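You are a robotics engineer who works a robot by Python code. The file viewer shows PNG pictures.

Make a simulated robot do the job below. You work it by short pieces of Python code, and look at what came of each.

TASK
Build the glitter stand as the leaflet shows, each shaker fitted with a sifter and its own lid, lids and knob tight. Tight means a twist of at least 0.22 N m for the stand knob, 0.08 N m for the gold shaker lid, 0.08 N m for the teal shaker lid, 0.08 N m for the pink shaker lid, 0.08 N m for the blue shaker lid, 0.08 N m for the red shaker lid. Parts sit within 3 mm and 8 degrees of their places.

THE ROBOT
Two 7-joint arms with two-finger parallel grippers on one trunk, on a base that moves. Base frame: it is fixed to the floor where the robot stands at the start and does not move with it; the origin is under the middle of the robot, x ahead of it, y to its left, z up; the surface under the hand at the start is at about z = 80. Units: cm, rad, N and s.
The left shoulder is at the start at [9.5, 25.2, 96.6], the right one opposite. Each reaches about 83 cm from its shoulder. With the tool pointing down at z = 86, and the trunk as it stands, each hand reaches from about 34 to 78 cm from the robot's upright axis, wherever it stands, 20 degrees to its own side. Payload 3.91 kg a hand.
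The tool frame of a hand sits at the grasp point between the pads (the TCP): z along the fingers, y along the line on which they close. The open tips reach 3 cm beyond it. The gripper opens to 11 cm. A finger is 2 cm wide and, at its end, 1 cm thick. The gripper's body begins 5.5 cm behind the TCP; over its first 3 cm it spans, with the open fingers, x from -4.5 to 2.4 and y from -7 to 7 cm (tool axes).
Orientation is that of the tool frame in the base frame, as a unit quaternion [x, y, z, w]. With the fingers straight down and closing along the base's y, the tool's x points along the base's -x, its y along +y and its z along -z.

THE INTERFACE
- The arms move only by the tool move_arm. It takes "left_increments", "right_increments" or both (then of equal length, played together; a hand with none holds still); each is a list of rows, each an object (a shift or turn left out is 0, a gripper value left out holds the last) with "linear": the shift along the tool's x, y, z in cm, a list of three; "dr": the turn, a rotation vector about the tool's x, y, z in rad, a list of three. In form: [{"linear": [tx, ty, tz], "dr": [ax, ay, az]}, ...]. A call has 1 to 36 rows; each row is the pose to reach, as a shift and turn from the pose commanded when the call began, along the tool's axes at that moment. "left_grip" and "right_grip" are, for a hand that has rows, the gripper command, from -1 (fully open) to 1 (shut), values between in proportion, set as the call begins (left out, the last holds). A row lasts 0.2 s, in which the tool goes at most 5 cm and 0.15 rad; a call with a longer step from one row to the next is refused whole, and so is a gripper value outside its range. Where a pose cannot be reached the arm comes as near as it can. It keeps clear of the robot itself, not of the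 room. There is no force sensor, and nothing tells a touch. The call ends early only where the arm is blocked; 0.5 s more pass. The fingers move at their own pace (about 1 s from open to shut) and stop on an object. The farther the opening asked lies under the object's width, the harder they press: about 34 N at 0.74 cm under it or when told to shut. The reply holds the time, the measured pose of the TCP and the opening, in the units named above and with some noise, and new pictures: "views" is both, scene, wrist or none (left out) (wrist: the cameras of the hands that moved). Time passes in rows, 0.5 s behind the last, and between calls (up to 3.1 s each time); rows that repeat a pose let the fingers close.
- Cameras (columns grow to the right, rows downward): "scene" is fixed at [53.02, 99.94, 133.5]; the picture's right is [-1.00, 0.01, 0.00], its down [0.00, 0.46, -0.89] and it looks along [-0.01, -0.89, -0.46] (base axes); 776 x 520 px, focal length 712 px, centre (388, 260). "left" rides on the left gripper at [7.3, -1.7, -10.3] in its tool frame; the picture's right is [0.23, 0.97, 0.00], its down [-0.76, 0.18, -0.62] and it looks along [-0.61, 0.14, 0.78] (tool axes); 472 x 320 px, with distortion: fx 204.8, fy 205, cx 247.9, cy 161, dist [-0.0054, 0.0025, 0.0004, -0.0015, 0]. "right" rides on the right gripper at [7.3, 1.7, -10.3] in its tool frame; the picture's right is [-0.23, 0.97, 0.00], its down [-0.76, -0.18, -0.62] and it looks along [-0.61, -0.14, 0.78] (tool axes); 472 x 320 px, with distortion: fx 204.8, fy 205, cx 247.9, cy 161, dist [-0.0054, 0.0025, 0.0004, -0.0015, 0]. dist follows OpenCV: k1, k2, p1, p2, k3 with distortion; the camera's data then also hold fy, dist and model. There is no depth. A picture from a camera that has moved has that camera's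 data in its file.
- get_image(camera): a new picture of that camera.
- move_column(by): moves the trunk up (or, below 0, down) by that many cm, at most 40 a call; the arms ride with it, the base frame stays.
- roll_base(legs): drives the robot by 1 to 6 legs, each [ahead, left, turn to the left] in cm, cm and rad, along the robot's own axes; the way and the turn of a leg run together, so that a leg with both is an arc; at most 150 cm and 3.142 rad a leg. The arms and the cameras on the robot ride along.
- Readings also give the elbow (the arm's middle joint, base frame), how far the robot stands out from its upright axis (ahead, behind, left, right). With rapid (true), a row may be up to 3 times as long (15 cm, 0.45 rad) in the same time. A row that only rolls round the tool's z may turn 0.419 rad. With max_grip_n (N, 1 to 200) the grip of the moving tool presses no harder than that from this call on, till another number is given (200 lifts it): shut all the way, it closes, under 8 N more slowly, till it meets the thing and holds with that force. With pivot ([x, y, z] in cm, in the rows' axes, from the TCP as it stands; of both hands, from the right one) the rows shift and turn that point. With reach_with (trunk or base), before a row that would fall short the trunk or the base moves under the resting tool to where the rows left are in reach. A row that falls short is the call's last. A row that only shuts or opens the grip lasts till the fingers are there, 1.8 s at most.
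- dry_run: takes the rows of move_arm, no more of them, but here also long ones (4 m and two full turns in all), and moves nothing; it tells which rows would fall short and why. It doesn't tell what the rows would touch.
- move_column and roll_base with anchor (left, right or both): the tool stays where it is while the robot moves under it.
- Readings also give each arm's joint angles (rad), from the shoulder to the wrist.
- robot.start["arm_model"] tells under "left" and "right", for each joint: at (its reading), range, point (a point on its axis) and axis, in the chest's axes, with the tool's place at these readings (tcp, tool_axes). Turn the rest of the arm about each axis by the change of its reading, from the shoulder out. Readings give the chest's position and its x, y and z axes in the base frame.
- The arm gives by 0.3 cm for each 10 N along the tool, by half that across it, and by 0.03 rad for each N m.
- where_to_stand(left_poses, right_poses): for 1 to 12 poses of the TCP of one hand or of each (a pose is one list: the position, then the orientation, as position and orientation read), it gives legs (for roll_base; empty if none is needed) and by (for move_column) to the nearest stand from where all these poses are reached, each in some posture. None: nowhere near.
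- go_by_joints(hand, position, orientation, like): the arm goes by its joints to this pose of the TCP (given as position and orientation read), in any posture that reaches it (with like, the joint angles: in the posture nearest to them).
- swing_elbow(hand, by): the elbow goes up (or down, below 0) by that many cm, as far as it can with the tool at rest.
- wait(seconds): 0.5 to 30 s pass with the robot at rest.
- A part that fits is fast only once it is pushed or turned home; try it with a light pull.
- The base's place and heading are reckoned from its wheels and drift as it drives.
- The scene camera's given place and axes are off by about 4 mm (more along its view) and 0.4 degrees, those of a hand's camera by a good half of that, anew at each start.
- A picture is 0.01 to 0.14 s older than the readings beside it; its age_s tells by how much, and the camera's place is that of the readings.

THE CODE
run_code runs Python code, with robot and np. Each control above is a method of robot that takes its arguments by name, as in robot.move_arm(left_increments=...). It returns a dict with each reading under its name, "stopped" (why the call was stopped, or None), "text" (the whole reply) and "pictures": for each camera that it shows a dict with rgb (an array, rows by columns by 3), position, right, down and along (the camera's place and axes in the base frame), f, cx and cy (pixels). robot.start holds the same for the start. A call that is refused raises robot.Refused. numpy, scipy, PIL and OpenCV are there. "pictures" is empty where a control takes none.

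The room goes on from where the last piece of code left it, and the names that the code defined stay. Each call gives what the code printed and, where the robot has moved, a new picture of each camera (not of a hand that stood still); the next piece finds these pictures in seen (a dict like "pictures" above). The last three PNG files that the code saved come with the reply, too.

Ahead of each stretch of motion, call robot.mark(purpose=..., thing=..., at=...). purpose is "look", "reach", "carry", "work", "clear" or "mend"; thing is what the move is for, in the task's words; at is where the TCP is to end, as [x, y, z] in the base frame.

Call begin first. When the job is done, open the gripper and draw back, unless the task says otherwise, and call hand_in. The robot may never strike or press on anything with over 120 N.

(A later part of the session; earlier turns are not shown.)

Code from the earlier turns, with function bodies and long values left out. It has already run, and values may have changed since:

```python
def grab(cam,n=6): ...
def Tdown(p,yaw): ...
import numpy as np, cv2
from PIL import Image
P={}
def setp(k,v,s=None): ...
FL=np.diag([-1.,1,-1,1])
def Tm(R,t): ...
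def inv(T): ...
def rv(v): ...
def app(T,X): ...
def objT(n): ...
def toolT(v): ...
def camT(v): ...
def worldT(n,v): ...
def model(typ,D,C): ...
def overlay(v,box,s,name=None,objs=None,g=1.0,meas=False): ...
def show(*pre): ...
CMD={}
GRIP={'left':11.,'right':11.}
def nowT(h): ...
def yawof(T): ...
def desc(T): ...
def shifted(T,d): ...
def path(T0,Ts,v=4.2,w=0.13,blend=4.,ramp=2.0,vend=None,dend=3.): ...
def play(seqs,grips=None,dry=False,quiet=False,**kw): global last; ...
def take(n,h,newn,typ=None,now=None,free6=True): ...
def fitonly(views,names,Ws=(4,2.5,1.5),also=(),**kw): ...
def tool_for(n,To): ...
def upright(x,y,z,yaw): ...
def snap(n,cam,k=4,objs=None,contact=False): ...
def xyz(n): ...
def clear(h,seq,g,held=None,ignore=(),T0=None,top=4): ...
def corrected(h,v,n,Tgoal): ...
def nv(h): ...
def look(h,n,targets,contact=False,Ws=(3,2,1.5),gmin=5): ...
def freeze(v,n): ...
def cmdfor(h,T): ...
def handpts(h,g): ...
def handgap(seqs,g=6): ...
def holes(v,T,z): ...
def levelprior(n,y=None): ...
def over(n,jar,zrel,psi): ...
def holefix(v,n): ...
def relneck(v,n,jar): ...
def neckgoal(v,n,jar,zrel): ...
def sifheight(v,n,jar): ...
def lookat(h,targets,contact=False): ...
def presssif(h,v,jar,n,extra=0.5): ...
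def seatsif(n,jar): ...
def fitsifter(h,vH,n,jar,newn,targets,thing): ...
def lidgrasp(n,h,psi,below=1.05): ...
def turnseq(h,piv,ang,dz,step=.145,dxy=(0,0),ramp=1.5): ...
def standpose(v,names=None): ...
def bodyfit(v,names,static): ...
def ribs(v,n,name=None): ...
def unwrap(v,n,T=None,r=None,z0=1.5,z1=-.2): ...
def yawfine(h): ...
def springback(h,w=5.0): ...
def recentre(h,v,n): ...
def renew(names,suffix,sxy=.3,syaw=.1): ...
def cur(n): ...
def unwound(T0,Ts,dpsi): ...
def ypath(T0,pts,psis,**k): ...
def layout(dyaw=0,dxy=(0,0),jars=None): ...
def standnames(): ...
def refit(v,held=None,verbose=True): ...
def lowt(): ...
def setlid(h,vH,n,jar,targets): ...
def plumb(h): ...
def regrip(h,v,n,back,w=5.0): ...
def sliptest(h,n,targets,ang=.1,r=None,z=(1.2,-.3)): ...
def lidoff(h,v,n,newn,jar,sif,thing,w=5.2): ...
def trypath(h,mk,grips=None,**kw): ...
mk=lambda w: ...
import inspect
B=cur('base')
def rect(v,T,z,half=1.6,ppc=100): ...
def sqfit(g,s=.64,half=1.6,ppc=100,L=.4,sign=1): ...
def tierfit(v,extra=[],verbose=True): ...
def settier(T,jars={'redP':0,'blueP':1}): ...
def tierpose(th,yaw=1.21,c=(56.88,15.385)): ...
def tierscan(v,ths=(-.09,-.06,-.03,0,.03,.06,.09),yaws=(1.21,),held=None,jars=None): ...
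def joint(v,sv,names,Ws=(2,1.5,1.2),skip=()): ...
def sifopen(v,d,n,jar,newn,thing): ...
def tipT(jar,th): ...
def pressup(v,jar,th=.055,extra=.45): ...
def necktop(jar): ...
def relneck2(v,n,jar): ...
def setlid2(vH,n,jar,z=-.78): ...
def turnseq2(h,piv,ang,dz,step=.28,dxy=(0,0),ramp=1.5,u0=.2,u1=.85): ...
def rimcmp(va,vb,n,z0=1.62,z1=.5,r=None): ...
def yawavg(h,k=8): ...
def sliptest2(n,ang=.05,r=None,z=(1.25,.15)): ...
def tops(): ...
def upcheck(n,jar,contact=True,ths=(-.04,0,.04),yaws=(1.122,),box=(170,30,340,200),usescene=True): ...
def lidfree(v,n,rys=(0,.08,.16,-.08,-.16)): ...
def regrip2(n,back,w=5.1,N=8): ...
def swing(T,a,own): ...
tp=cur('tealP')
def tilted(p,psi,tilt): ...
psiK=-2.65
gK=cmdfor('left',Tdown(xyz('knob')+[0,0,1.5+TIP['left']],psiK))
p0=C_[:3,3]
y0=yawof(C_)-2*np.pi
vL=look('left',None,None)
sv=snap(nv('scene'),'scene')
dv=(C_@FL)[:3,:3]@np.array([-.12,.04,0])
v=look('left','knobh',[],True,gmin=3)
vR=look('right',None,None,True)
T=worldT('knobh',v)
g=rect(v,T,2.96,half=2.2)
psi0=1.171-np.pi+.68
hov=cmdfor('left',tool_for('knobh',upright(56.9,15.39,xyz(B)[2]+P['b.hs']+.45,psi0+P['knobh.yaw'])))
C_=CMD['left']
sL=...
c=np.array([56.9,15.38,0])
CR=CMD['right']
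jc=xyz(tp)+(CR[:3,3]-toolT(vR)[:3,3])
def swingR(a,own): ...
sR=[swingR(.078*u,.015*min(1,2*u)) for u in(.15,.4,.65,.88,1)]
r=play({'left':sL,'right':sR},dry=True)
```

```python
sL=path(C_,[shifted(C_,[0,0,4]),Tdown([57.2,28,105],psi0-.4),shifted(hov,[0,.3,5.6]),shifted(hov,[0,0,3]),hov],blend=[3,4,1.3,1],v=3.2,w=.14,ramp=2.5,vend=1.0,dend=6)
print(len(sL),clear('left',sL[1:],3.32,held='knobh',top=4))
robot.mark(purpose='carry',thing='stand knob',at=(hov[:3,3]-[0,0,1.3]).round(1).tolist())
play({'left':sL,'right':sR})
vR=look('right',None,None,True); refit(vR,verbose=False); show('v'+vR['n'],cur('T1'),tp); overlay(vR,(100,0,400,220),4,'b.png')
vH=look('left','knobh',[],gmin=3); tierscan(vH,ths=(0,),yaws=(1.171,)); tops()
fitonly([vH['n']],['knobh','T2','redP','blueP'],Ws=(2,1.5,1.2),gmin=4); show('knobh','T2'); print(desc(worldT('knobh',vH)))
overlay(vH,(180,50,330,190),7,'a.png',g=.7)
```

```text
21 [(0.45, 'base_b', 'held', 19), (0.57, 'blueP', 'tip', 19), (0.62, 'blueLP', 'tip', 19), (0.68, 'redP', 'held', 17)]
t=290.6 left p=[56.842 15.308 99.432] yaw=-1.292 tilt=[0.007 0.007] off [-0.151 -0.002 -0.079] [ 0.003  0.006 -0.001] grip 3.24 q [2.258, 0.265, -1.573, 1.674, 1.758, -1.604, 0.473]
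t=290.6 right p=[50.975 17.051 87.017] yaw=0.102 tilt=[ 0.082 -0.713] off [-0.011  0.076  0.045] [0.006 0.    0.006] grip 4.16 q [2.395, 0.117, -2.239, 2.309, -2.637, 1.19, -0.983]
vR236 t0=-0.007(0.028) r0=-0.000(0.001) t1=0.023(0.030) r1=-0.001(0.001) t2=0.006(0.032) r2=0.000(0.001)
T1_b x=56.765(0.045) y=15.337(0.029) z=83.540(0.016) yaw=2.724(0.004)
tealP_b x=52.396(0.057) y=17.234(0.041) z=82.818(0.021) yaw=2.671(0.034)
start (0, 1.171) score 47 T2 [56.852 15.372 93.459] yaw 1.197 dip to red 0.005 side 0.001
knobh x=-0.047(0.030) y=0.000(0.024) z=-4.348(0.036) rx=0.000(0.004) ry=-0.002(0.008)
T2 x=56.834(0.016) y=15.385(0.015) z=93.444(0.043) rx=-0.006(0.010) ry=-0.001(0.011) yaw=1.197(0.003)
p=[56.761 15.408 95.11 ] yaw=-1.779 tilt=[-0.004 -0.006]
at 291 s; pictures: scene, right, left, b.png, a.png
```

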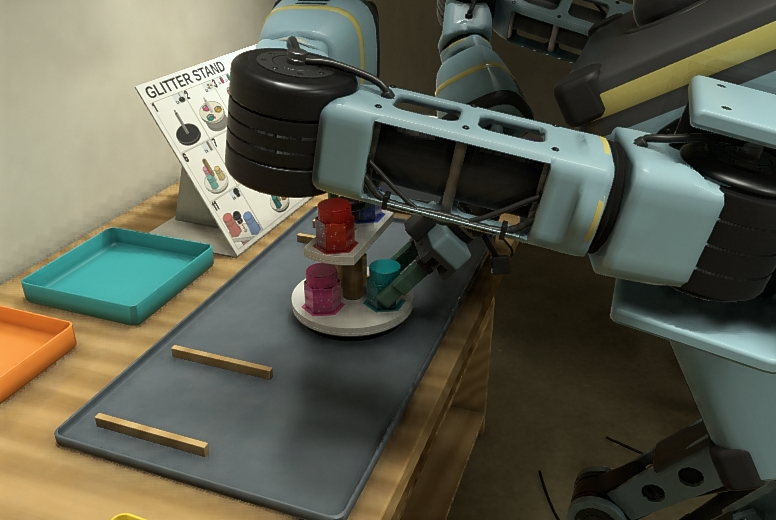

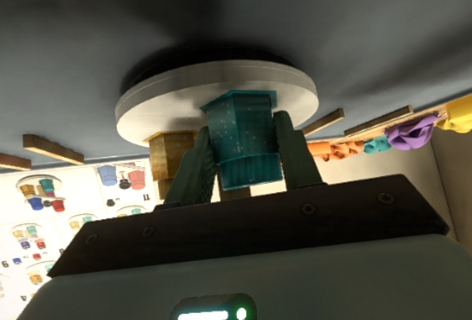

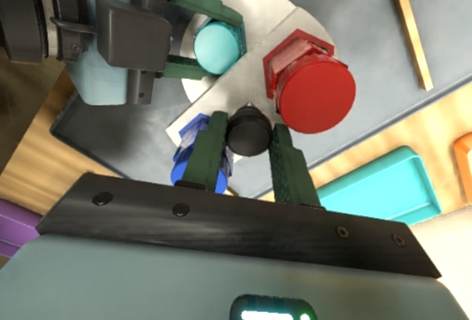

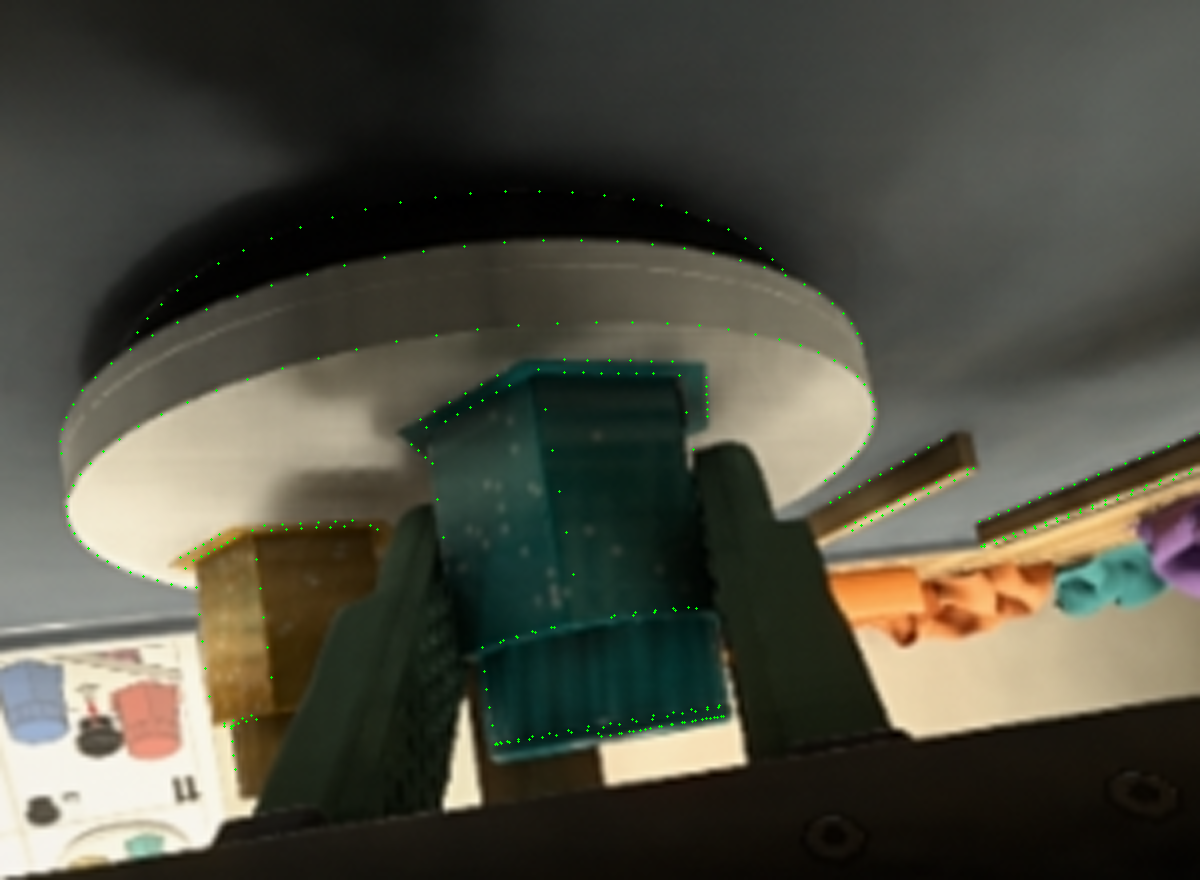

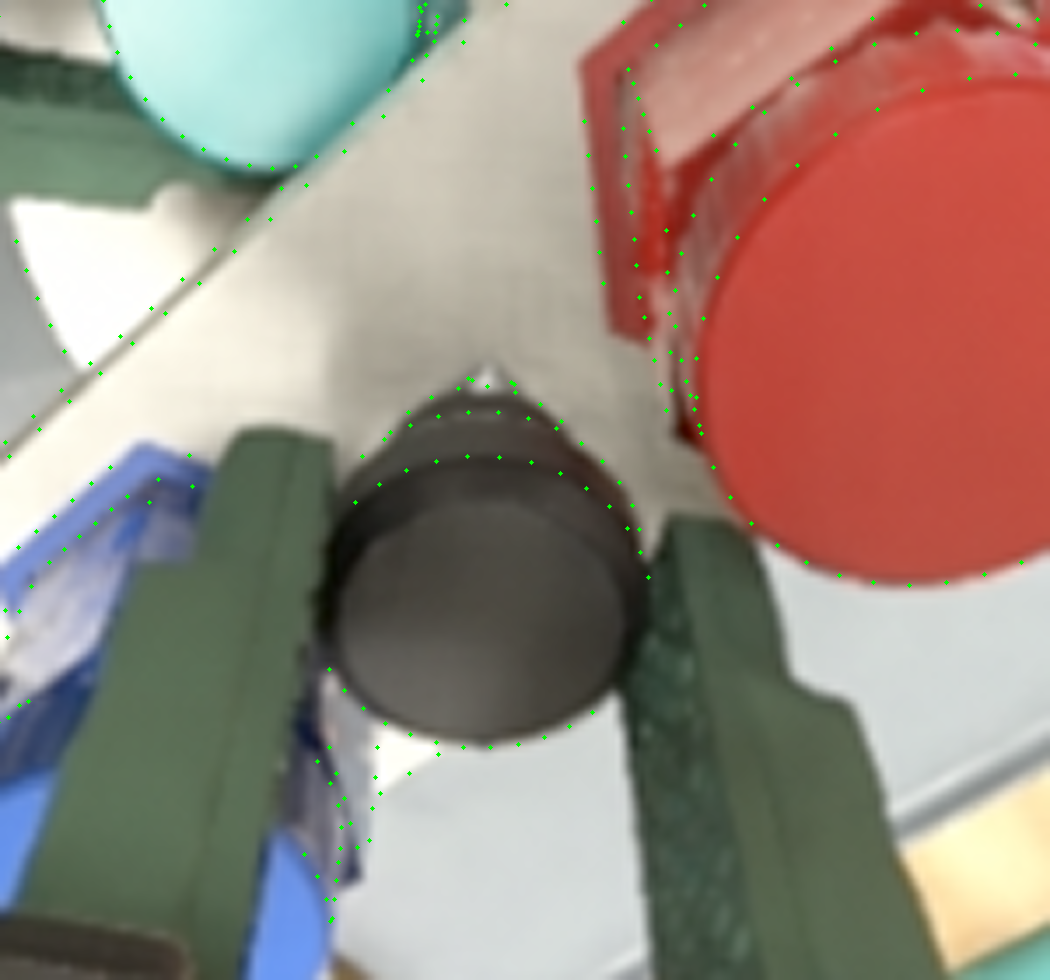

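```python
Tk=worldT('knobh',vH); ky=np.arctan2(Tk[1,0],Tk[0,0])
A=corrected('left',vH,'knobh',upright(56.838,15.38,94.28,ky+.02)); print(desc(A))
play({'left':[shifted(A,[0,0,z]) for z in(.78,.62,.42,.2,0)]})
def knobcheck(contact=True,free=True,box=(180,50,330,190)):
    n='knobh'; v=look('left',None,None,contact); tierscan(v,ths=(0,),yaws=(P['T2.yaw'],)); tops()
    if free: setp(n+'.ry',0,.05); setp(n+'.x',P[n+'.x'],.15); setp(n+'.z',P[n+'.z'],.1)
    v['blocks']=[]; fitonly([v['n']],[n,'T2','redP','blueP','redLP','blueLP'],Ws=(2.5,1.5,1.2),gmin=4); show(n)
    T=worldT(n,v); print('knob - tier centre',(T[:3,3]-xyz('T2')).round(3),'tilt',np.array([-T[1,2],T[0,2]]).round(3),'tier yaw %.3f'%P['T2.yaw'],'TCP z %.3f'%toolT(v)[2,3])
    overlay(v,box,7,'a.png',g=.7); return v
v=knobcheck()
```

```text
p=[57.042 15.305 98.683] yaw=-1.271 tilt=[-0.001 -0.005]
t=291.9 left p=[56.967 15.398 98.615] yaw=-1.269 tilt=[ 0.    -0.004] off [-0.075  0.094 -0.068] [0.001 0.001 0.001] grip 3.24 q [2.248, 0.271, -1.583, 1.689, 1.735, -1.587, 0.504]
start (0, np.float64(1.1967091622935127)) score 63 T2 [56.849 15.39  93.462] yaw 1.199 dip to red 0.006 side 0.005
knobh x=-0.002(0.047) y=0.008(0.024) z=-4.378(0.064) rx=-0.000(0.004) ry=-0.016(0.014)
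knob - tier centre [-0.003 -0.001  0.774] tilt [-0.015 -0.008] tier yaw 1.199 TCP z 98.597
at 292 s; pictures: scene, left, a.png
```

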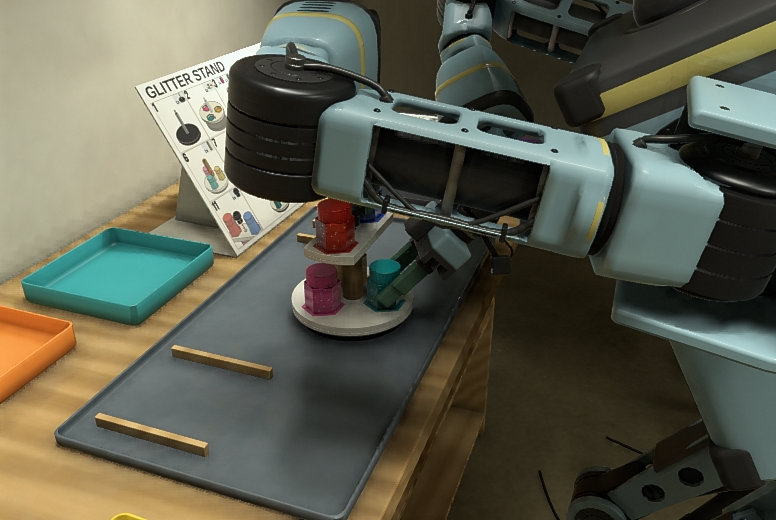

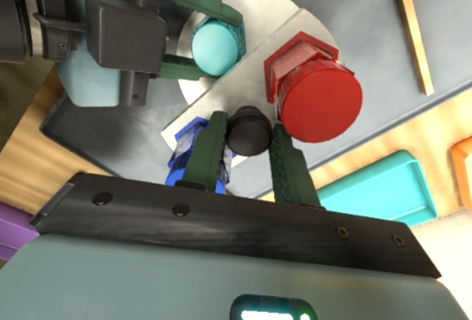

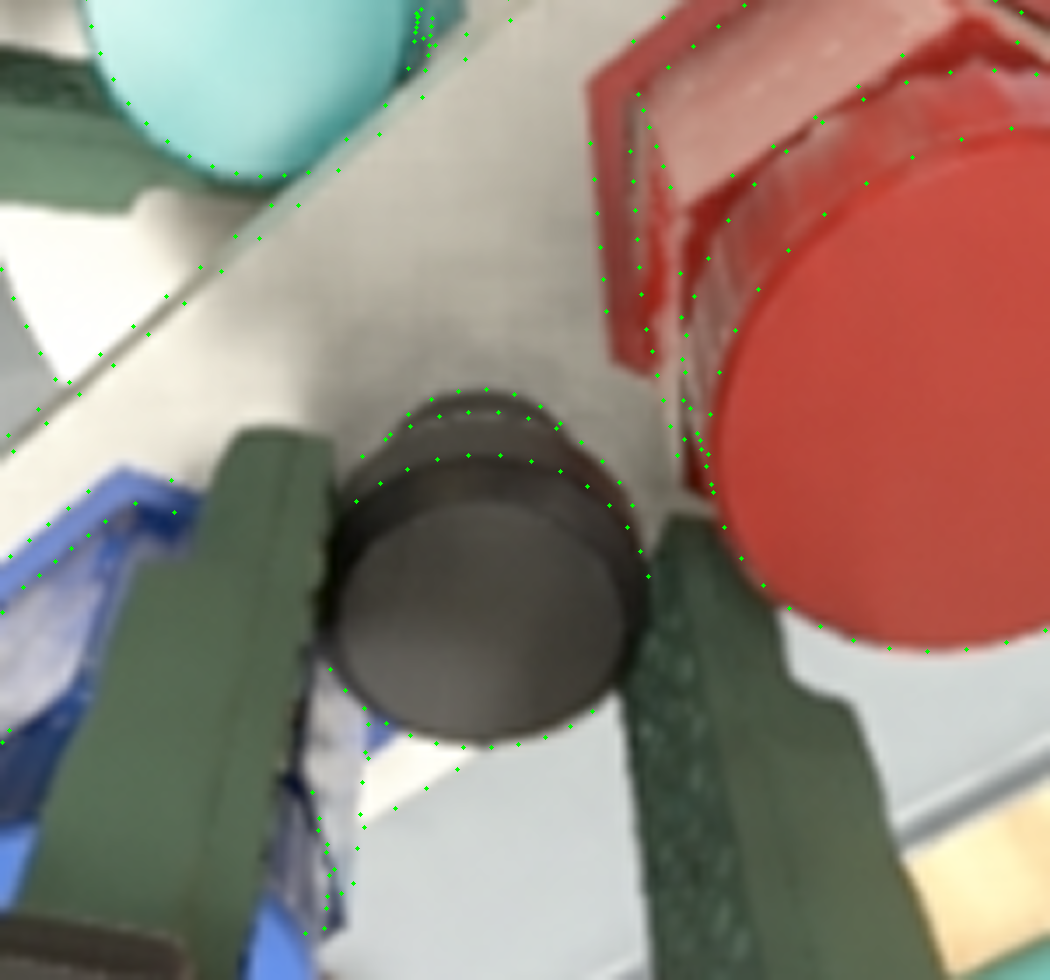

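```python
C_=CMD['left']; play({'left':[shifted(C_,[0,0,-z]) for z in(.2,.4,.55)]})
v=knobcheck()
```

```text
t=292.8 left p=[56.779 15.294 98.393] yaw=-1.270 tilt=[-0.002 -0.004] off [-0.263 -0.011  0.261] [-0.001  0.002  0.   ] grip 3.24 q [2.243, 0.271, -1.585, 1.691, 1.73, -1.583, 0.506]
start (0, np.float64(1.1989854290093436)) score 64 T2 [56.843 15.36  93.468] yaw 1.200 dip to red 0.009 side 0.004
knobh x=0.006(0.047) y=0.010(0.025) z=-4.398(0.066) rx=-0.000(0.004) ry=-0.016(0.013)
knob - tier centre [-0.06   0.018  0.496] tilt [-0.017 -0.008] tier yaw 1.200 TCP z 98.361
at 293 s; pictures: scene, a.png
```

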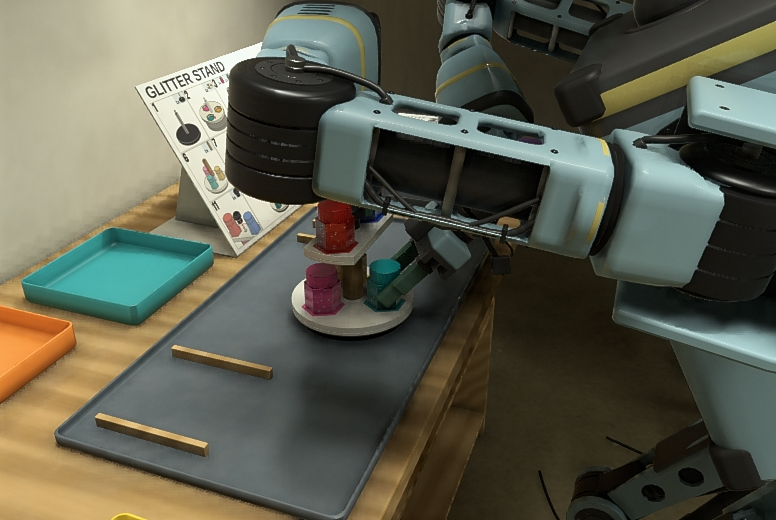

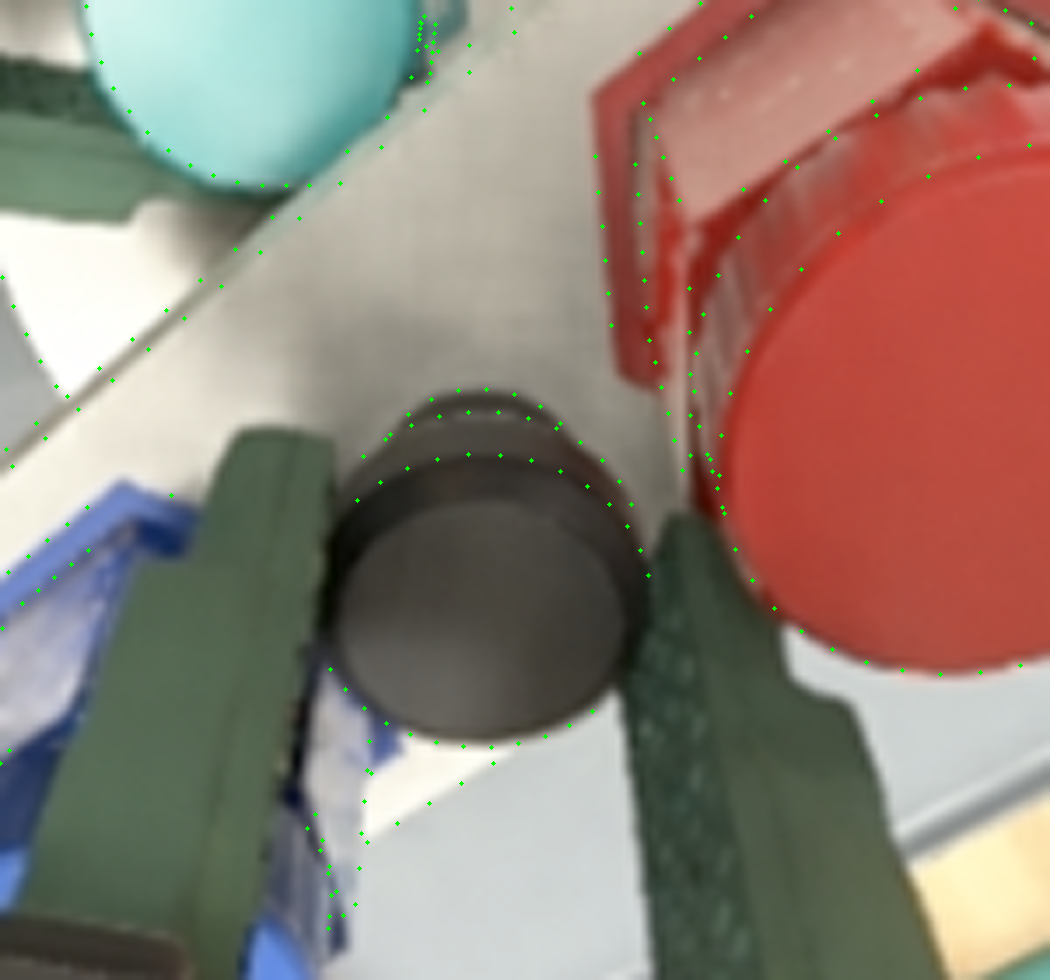

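```python
def knobcheck(contact=True,box=(180,50,330,190),name='a.png',z=-4.345):
    n='knobh'; v=look('left',None,None,contact); tierscan(v,ths=(0,),yaws=(P['T2.yaw'],)); tops()
    setp(n+'.ry',0,.02); setp(n+'.rx',0,.005); setp(n+'.x',-.03,.15); setp(n+'.y',0,.1); setp(n+'.z',z,.04)
    v['blocks']=[]; fitonly([v['n']],[n,'T2','redP','blueP','redLP','blueLP'],Ws=(2.5,1.5,1.2),gmin=4); show(n)
    T=worldT(n,v); print('knob - tier centre',(T[:3,3]-xyz('T2')).round(3),'tilt',np.array([-T[1,2],T[0,2]]).round(3),'tier yaw %.3f'%P['T2.yaw'],'TCP z %.3f raw %.3f'%(toolT(v)[2,3],v['raw'][2,3]),'yaw off %.4f'%((yawavg('left')-yawof(CMD['left'])+np.pi)%(2*np.pi)-np.pi))
    overlay(v,box,7,name,g=.7); return v
piv=FL[:3,:3]@np.array([-.04,.01,-4.34])
robot.mark(purpose='work',thing='stand knob (screw tight)',at=(CMD['left'][:3,3]-[0,0,.3]).round(1).tolist())
ang=yawof(CMD['left'])-(1.2-np.pi-.71); print(ang)
play({'left':turnseq2('left',piv,ang,0.0,step=.24)})
v=knobcheck()
```

```text
1.38099336915717
t=294.8 left p=[56.912 15.454 98.332] yaw=-2.649 tilt=[-0.006 -0.   ] off [-0.11   0.096  0.199] [-0.001  0.     0.002] grip 3.24 q [2.215, 0.274, -1.532, 1.693, 1.705, -1.623, -0.869]
start (0, np.float64(1.1999822539906966)) score 29 T2 [56.827 15.401 93.466] yaw 1.204 dip to red 0.013 side -0.006
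knobh x=-0.038(0.036) y=0.024(0.028) z=-4.339(0.037) rx=0.000(0.005) ry=-0.013(0.012)
knob - tier centre [0.003 0.023 0.514] tilt [-0.013  0.012] tier yaw 1.203 TCP z 98.289 raw 98.332 yaw off 0.0024
at 295 s; pictures: scene, left, a.png
```

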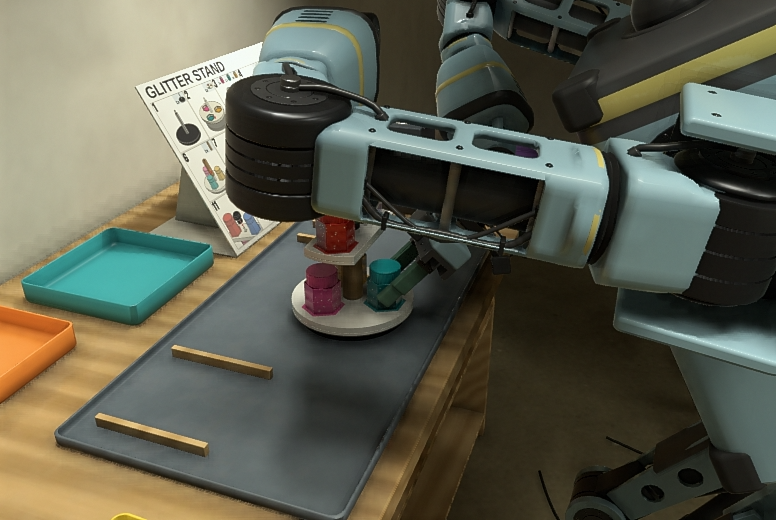

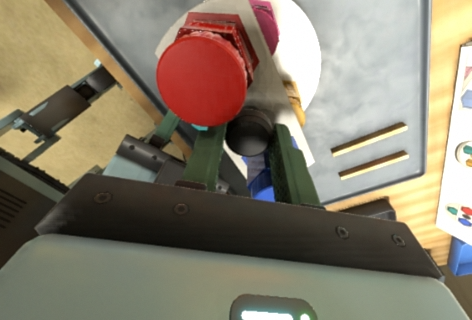

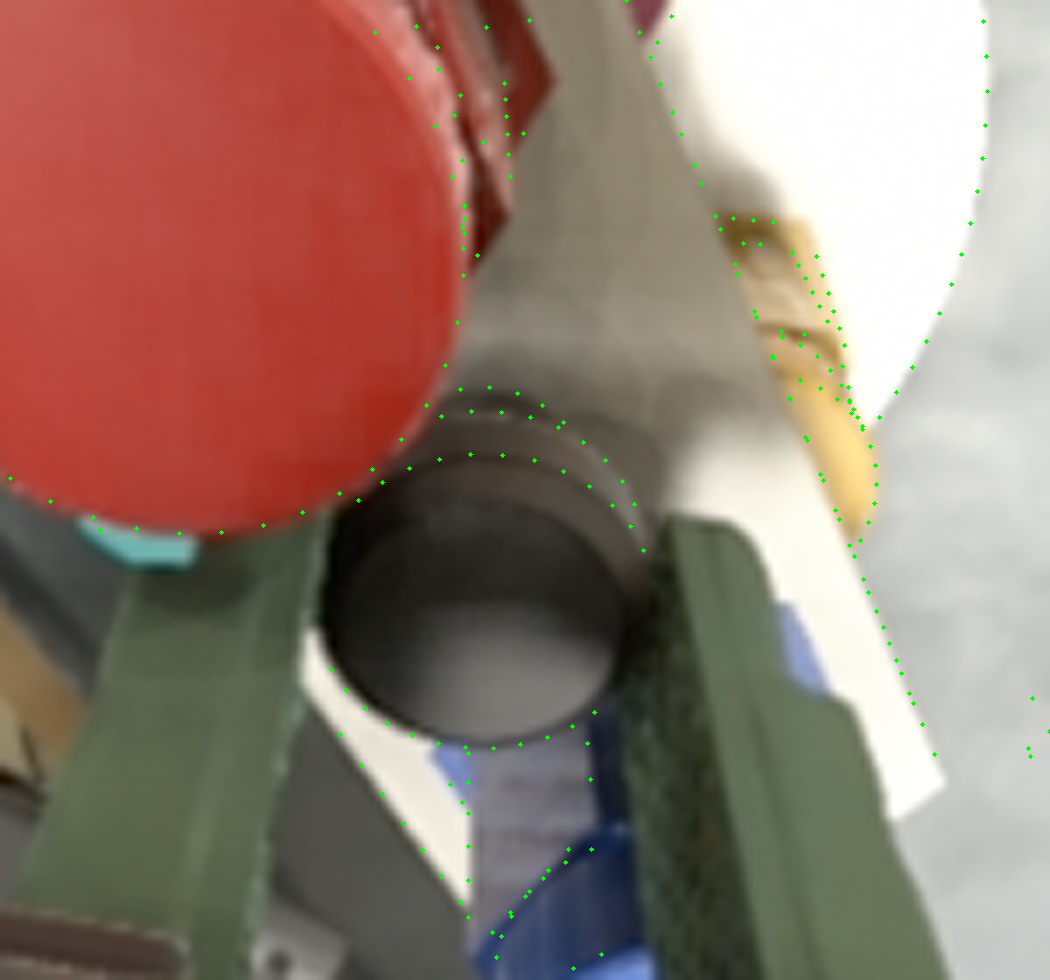

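```python
def backstroke(v,up=0.,right=None,rng=.71):
    h='left'; C_=CMD[h]; ang=(P['T2.yaw']-np.pi+rng)-yawof(C_)
    sq=[C_,C_]+turnseq2(h,piv,-ang,-up,step=.36,u0=0,u1=1)
    seqs={h:sq}
    if right is not None: seqs['right']=right
    play(seqs,{h:4.15},quiet=True); print('back %.2f grip %.2f z %.3f'%(ang,GRIP[h],nowT(h)[2,3]))
def stroke(dz,rng=.71,step=.26,N=16):
    h='left'; C_=CMD[h]; ang=yawof(C_)-(P['T2.yaw']-np.pi-rng)
    play({h:[C_]},{h:0},max_grip_n=N,quiet=True); assert 3.1<GRIP[h]<3.5
    play({h:turnseq2(h,piv,ang,dz,step=step)})
CR=CMD['right']; tg=np.array([-np.sin(2.74),np.cos(2.74),0])
backstroke(v,up=.14,right=[shifted(CR,tg*.15*u) for u in(.2,.5,.8,1)])
vR=look('right',None,None,True); refit(vR,verbose=False); show(cur('T1'),tp); overlay(vR,(100,0,400,220),4,'b.png')
v=knobcheck(False,name='c.png')
```

```text
back 1.42 grip 4.14 z 98.249
T1_b x=56.782(0.046) y=15.309(0.029) z=83.526(0.016) yaw=2.736(0.004)
tealP_b x=52.421(0.057) y=17.156(0.041) z=82.834(0.023) yaw=2.681(0.034)
start (0, np.float64(1.2030071190949894)) score 60 T2 [56.878 15.365 93.457] yaw 1.208 dip to red 0.004 side 0.004
knobh x=-0.136(0.033) y=-0.034(0.020) z=-4.360(0.036) rx=0.000(0.005) ry=-0.008(0.011)
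knob - tier centre [-0.054  0.037  0.45 ] tilt [-0.008 -0.01 ] tier yaw 1.209 TCP z 98.243 raw 98.249 yaw off 0.0023
at 297 s; pictures: scene, left, b.png, c.png
```

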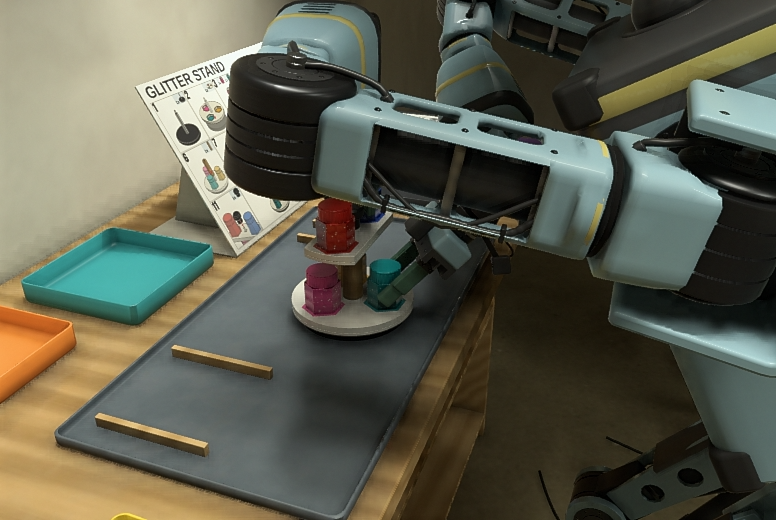

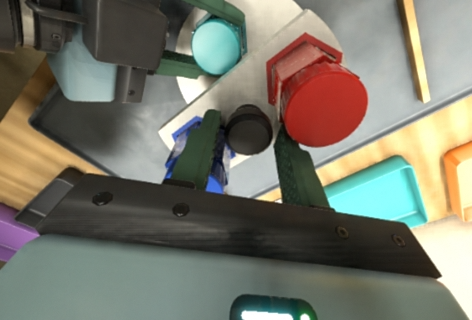

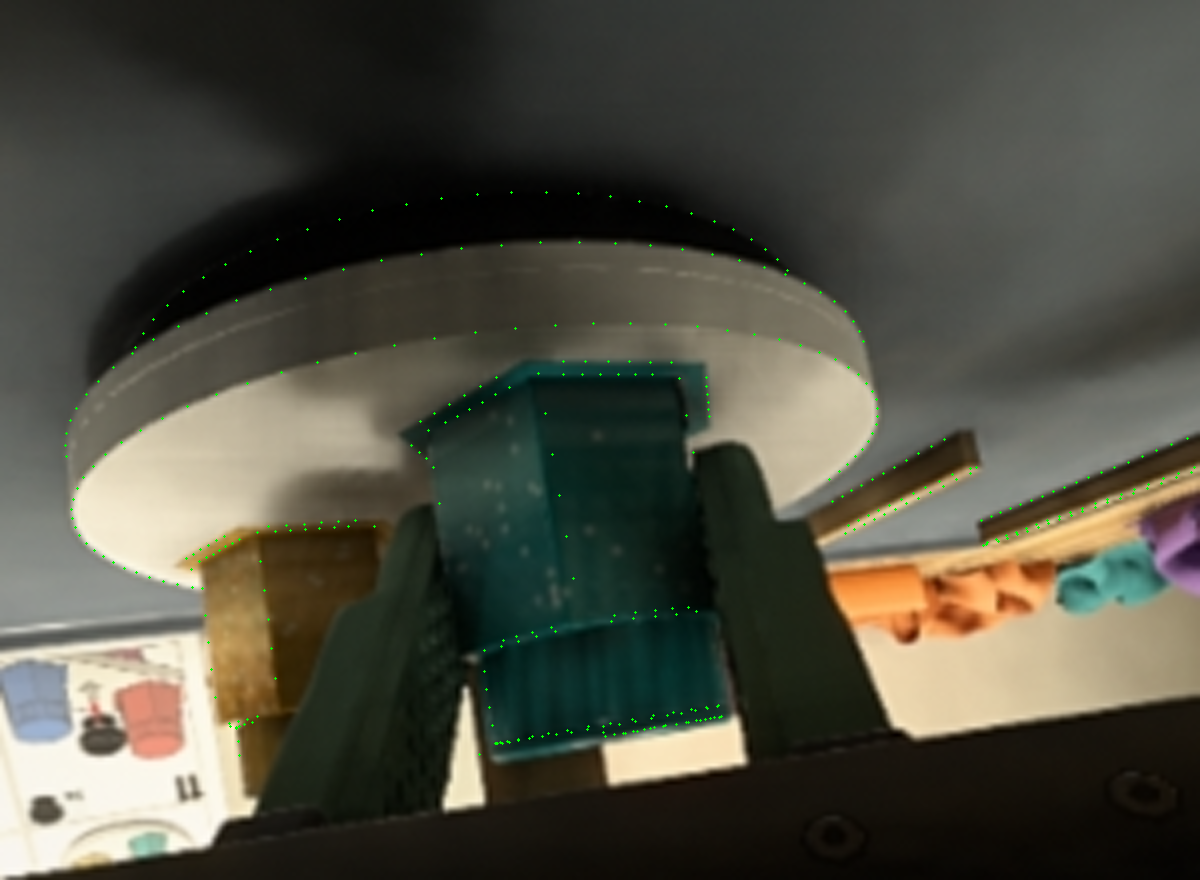

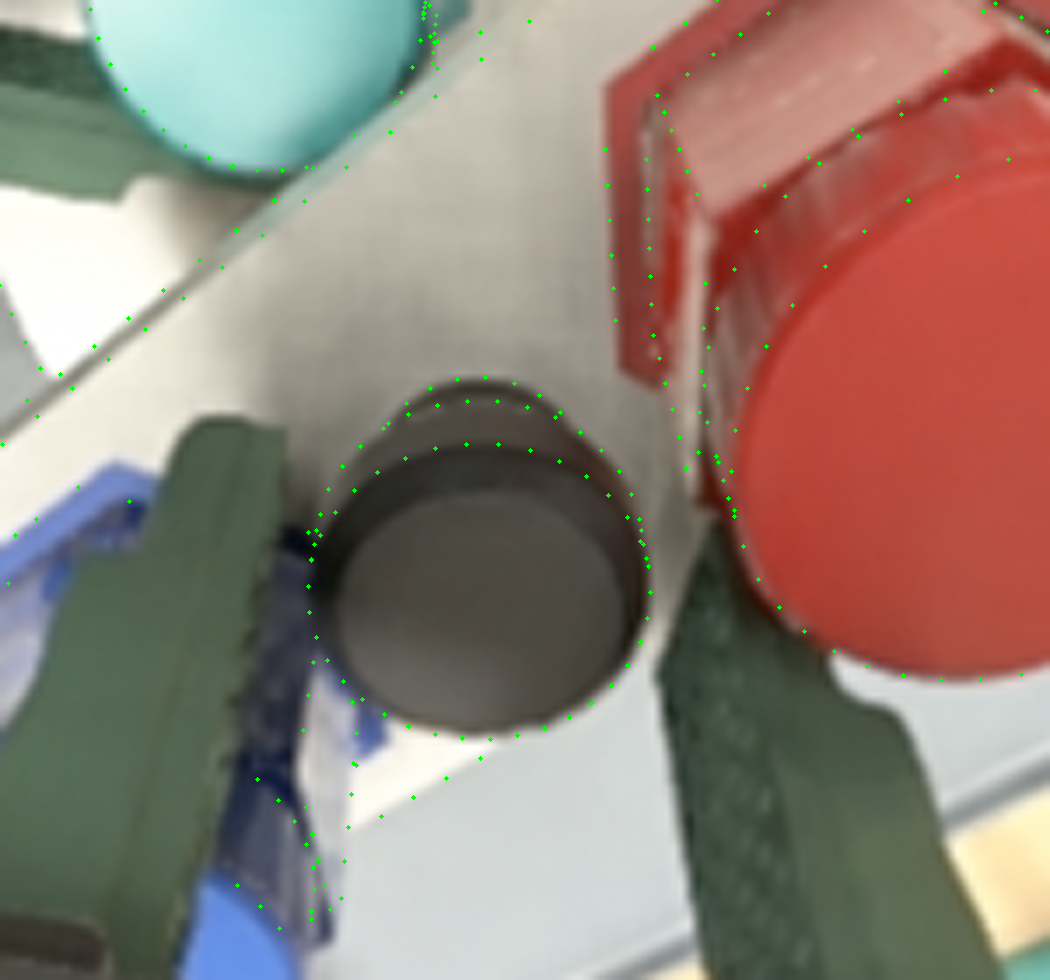

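```python
def stroke(dz,rng=.71,step=.26,N=16,dv=(0,0,0)):
    h='left'; C_=shifted(CMD[h],np.array(dv)); ang=yawof(C_)-(P['T2.yaw']-np.pi-rng)
    play({h:[C_]},{h:0},max_grip_n=N,quiet=True); assert 3.1<GRIP[h]<3.5
    play({h:turnseq2(h,piv,ang,dz,step=step)})
    return ang
piv=FL[:3,:3]@np.array([-.03,.0,-4.34])
dv=(CMD['left']@FL)[:3,:3]@np.array([-.1,-.03,0]); total=1.38; HK=[]
for i in range(3):
    total+=stroke(.13,dv=dv); dv=(0,0,0)
    v=knobcheck(); off=(yawavg('left')-yawof(CMD['left'])+np.pi)%(2*np.pi)-np.pi
    if off>.007 or i==2: break
    backstroke(v,up=.06)
    v=knobcheck(False,name='c.png',z=P['knobh.z']); HK.append((total,worldT('knobh',v)[2,3]-xyz('T2')[2]))
print('total',total,HK)
```

```text
t=299.9 left p=[56.922 15.384 98.263] yaw=-2.647 tilt=[-0.01  -0.005] off [-0.045 -0.04   0.121] [-0.005 -0.005 -0.005] grip 3.27 q [2.18, 0.276, -1.525, 1.698, 1.679, -1.623, -0.866]
start (0, np.float64(1.2087936107266202)) score 28 T2 [56.827 15.364 93.453] yaw 1.211 dip to red 0.015 side -0.004
knobh x=0.000(0.035) y=0.023(0.030) z=-4.332(0.037) rx=0.000(0.005) ry=-0.014(0.012)
knob - tier centre [0.008 0.014 0.47 ] tilt [-0.017  0.008] tier yaw 1.210 TCP z 98.219 raw 98.263 yaw off -0.0046
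back 1.42 grip 4.14 z 98.185
start (0, np.float64(1.2102583185451248)) score 64 T2 [56.886 15.373 93.491] yaw 1.210 dip to red 0.008 side 0.002
knobh x=0.130(0.033) y=0.046(0.020) z=-4.317(0.036) rx=-0.000(0.005) ry=-0.008(0.012)
knob - tier centre [-0.037  0.001  0.337] tilt [-0.005 -0.005] tier yaw 1.210 TCP z 98.131 raw 98.185 yaw off -0.0009
t=305.3 left p=[56.955 15.455 98.122] yaw=-2.643 tilt=[-0.003 -0.004] off [-0.013  0.031  0.05 ] [ 0.002 -0.004 -0.002] grip 3.27 q [2.173, 0.272, -1.527, 1.693, 1.674, -1.627, -0.862]
start (0, np.float64(1.2102997803632947)) score 29 T2 [56.834 15.386 93.447] yaw 1.211 dip to red 0.013 side -0.005
knobh x=0.016(0.043) y=-0.034(0.035) z=-4.346(0.038) rx=-0.000(0.005) ry=-0.008(0.014)
knob - tier centre [-0.025  0.074  0.37 ] tilt [-0.007  0.003] tier yaw 1.211 TCP z 98.128 raw 98.122 yaw off -0.0020
back 1.42 grip 4.16 z 98.067
start (0, np.float64(1.2107218230785484)) score 61 T2 [56.856 15.353 93.447] yaw 1.213 dip to red 0.004 side 0.007
knobh x=-0.013(0.033) y=-0.053(0.020) z=-4.345(0.035) rx=0.000(0.005) ry=-0.010(0.012)
knob - tier centre [-0.023  0.013  0.322] tilt [-0.006 -0.015] tier yaw 1.213 TCP z 98.091 raw 98.067 yaw off 0.0031
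t=310.5 left p=[56.974 15.355 98.052] yaw=-2.640 tilt=[-0.008 -0.002] off [ 0.007 -0.069  0.05 ] [-0.003 -0.001 -0.002] grip 3.25 q [2.15, 0.274, -1.501, 1.698, 1.656, -1.642, -0.855]
start (0, np.float64(1.2129696756579382)) score 32 T2 [56.839 15.365 93.442] yaw 1.212 dip to red 0.013 side -0.005
knobh x=0.010(0.039) y=-0.022(0.037) z=-4.345(0.038) rx=-0.000(0.005) ry=-0.010(0.013)
knob - tier centre [-0.034  0.041  0.313] tilt [-0.013  0.008] tier yaw 1.211 TCP z 98.064 raw 98.052 yaw off -0.0015
total 5.631924193970809 [(np.float64(2.794213508368369), np.float64(0.3368529978210546)), (np.float64(4.214172046550199), np.float64(0.3220395902567219))]
at 311 s; pictures: scene, left, c.png, a.png
```

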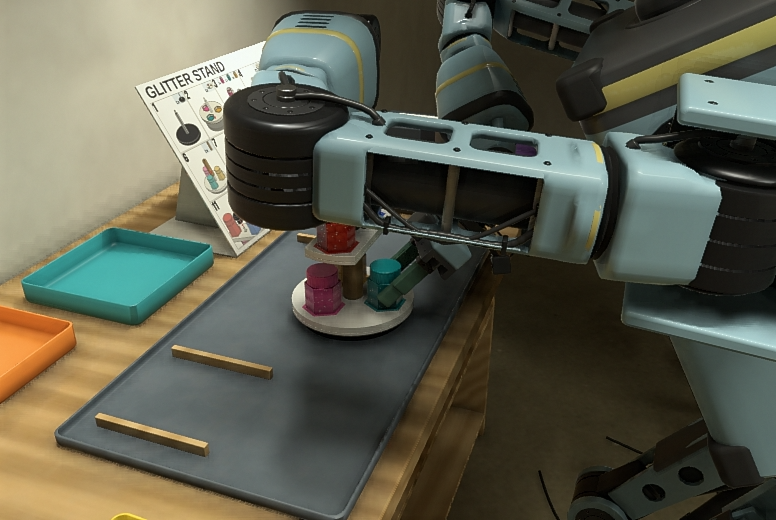

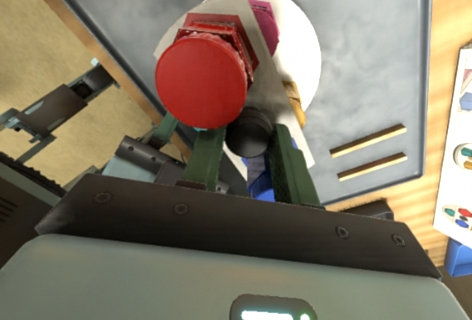

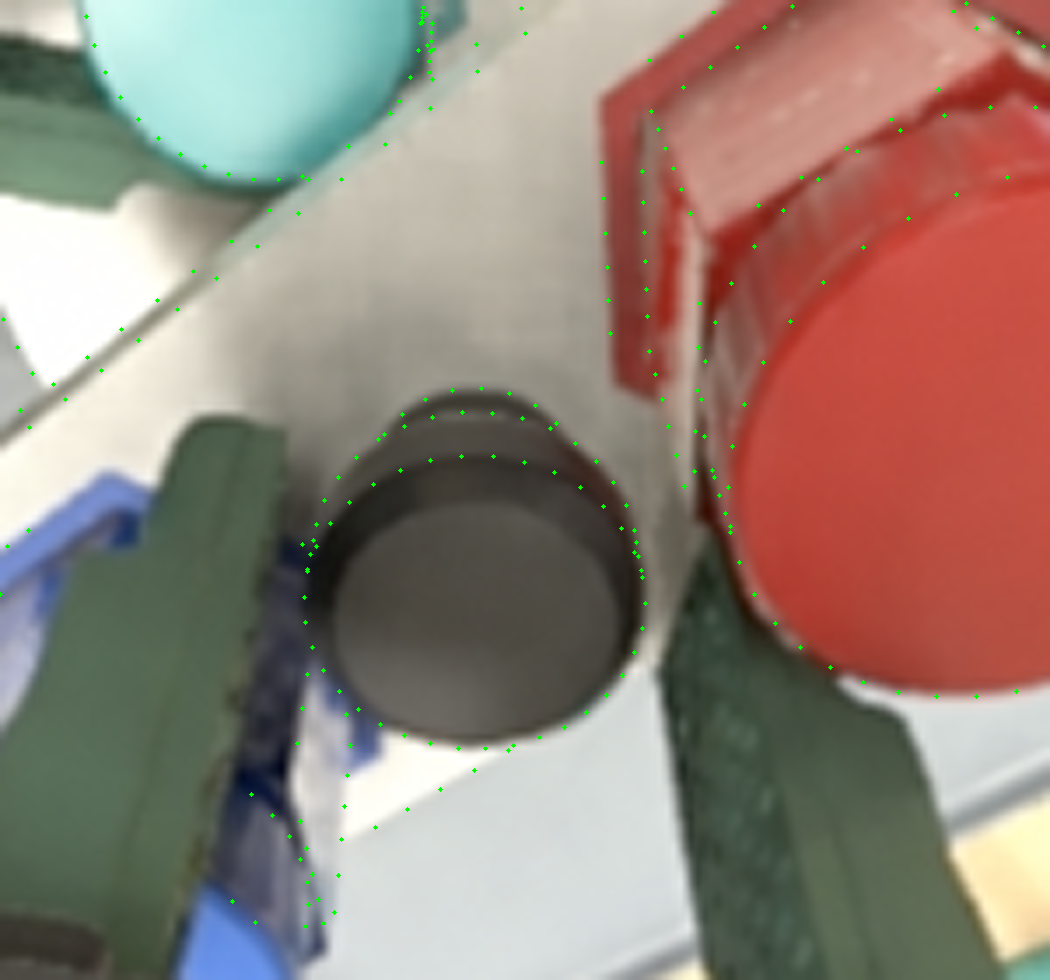

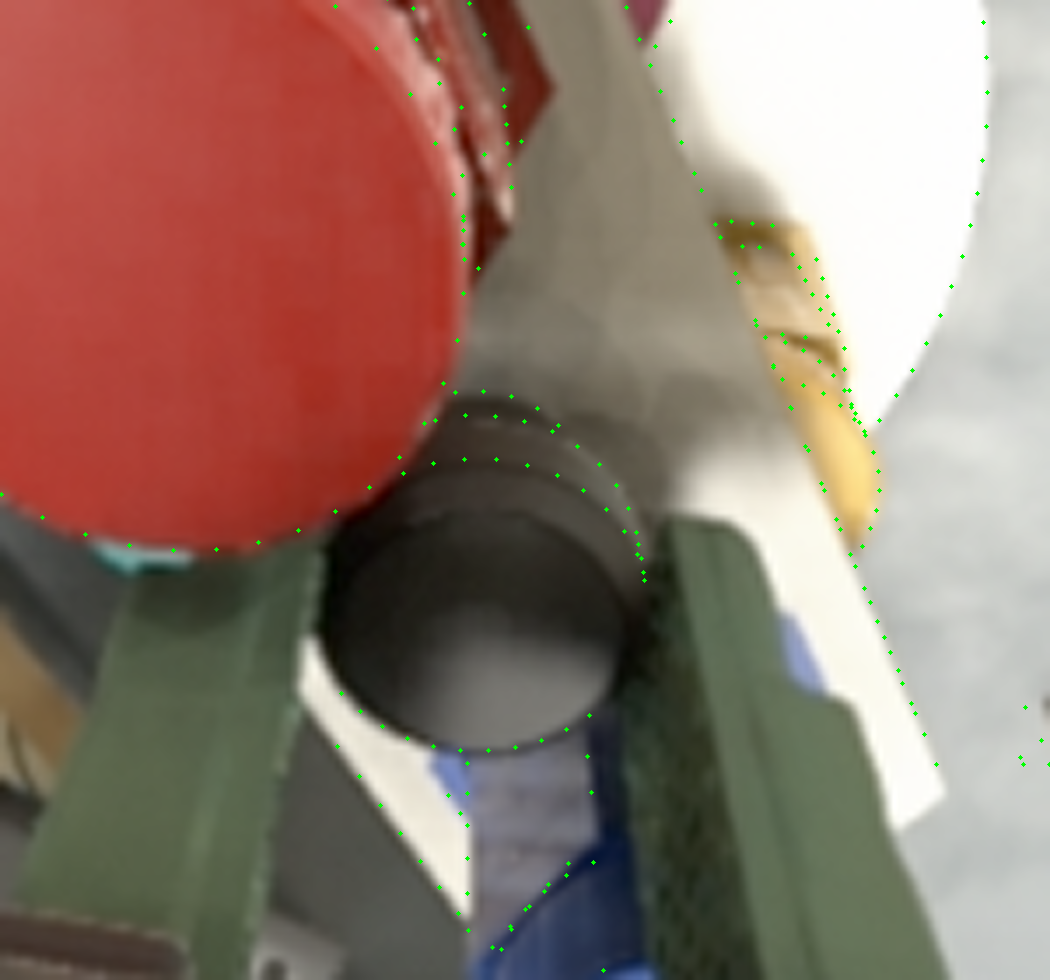

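```python
def yawoff(): return (yawavg('left')-yawof(CMD['left'])+np.pi)%(2*np.pi)-np.pi
def kheight(v):
    """knob height with its axis held on the post (fixed in the tier's frame)"""
    T=worldT('knobh',v); d=T[:3,3]-xyz('T2'); C=camT(v)[:3,3]-app(T,[0,0,1.8]); u=C[:2]/np.linalg.norm(C[:2]); e=(d[:2]+1.8*T[:2,2]-np.array([-.04,.02]))@u
    return d[2]-e*C[2]/np.linalg.norm(C[:2]),d[2]
for i in range(3):
    backstroke(v,up=.06)
    v=knobcheck(False,name='c.png',z=P['knobh.z']); HK.append((round(total,2),*np.round(kheight(v),3)))
    total+=stroke(.125)
    v=knobcheck()
    if yawoff()>.005: break
print('total',total,HK)
```

```text
back 1.42 grip 4.14 z 98.037
start (0, np.float64(1.2114698347393895)) score 55 T2 [56.884 15.342 93.476] yaw 1.215 dip to red 0.008 side -0.000
knobh x=0.148(0.033) y=-0.028(0.021) z=-4.328(0.036) rx=0.000(0.005) ry=-0.006(0.012)
knob - tier centre [ 0.002 -0.019  0.218] tilt [-0.008 -0.011] tier yaw 1.217 TCP z 97.995 raw 98.037 yaw off -0.0011
t=315.4 left p=[56.979 15.474 97.969] yaw=-2.636 tilt=[-0.008 -0.   ] off [0.012 0.05  0.032] [-0.002  0.    -0.001] grip 3.29 q [2.149, 0.276, -1.501, 1.696, 1.656, -1.642, -0.855]
start (0, np.float64(1.2167233430345366)) score 32 T2 [56.831 15.373 93.454] yaw 1.213 dip to red 0.012 side -0.006
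knobh x=0.117(0.041) y=-0.034(0.034) z=-4.340(0.037) rx=-0.000(0.005) ry=-0.004(0.014)
knob - tier centre [-0.06   0.047  0.221] tilt [-0.011  0.005] tier yaw 1.213 TCP z 97.989 raw 97.969 yaw off -0.0008
back 1.42 grip 4.21 z 97.971
start (0, np.float64(1.2127824930105764)) score 61 T2 [56.89  15.345 93.481] yaw 1.216 dip to red 0.007 side -0.001
knobh x=0.172(0.034) y=-0.005(0.022) z=-4.319(0.036) rx=0.000(0.005) ry=-0.009(0.012)
knob - tier centre [ 0.005 -0.027  0.167] tilt [-0.007 -0.006] tier yaw 1.217 TCP z 97.950 raw 97.971 yaw off 0.0060
t=320.4 left p=[57.038 15.404 97.85 ] yaw=-2.637 tilt=[-0.005 -0.003] off [ 0.071 -0.02  -0.022] [ 0.001 -0.002 -0.002] grip 3.24 q [2.143, 0.274, -1.501, 1.696, 1.651, -1.646, -0.855]
start (0, np.float64(1.2165237778266247)) score 31 T2 [56.843 15.375 93.446] yaw 1.213 dip to red 0.009 side -0.006
knobh x=0.138(0.043) y=0.018(0.033) z=-4.340(0.038) rx=-0.000(0.005) ry=-0.001(0.014)
knob - tier centre [-0.046  0.003  0.108] tilt [-0.006 -0.001] tier yaw 1.213 TCP z 97.868 raw 97.850 yaw off -0.0021
back 1.42 grip 4.19 z 97.886
start (0, np.float64(1.2128989992528376)) score 64 T2 [56.87  15.352 93.475] yaw 1.217 dip to red 0.008 side 0.003
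knobh x=0.100(0.048) y=0.012(0.028) z=-4.336(0.038) rx=0.000(0.005) ry=0.001(0.016)
knob - tier centre [0.055 0.082 0.072] tilt [ 0.001 -0.005] tier yaw 1.217 TCP z 97.863 raw 97.886 yaw off 0.0053
t=325.9 left p=[56.896 15.401 97.938] yaw=-2.635 tilt=[-0.003 -0.002] off [-0.071 -0.023  0.13 ] [ 0.002 -0.001 -0.001] grip 3.25 q [2.121, 0.271, -1.489, 1.693, 1.634, -1.656, -0.855]
start (0, np.float64(1.2173830272980275)) score 27 T2 [56.81  15.377 93.468] yaw 1.216 dip to red 0.014 side -0.007
knobh x=0.116(0.041) y=0.016(0.030) z=-4.338(0.038) rx=-0.001(0.005) ry=-0.004(0.013)
knob - tier centre [-0.057  0.001  0.113] tilt [-0.005  0.003] tier yaw 1.214 TCP z 97.896 raw 97.938 yaw off -0.0013
total 9.878445372814422 [(np.float64(2.794213508368369), np.float64(0.3368529978210546)), (np.float64(4.214172046550199), np.float64(0.3220395902567219)), (np.float64(5.63), np.float64(0.273), np.float64(0.218)), (np.float64(7.05), np.float64(0.247), np.float64(0.167)), (np.float64(8.46), np.float64(0.07), np.float64(0.072))]
at 326 s; pictures: scene, c.png, a.png
```

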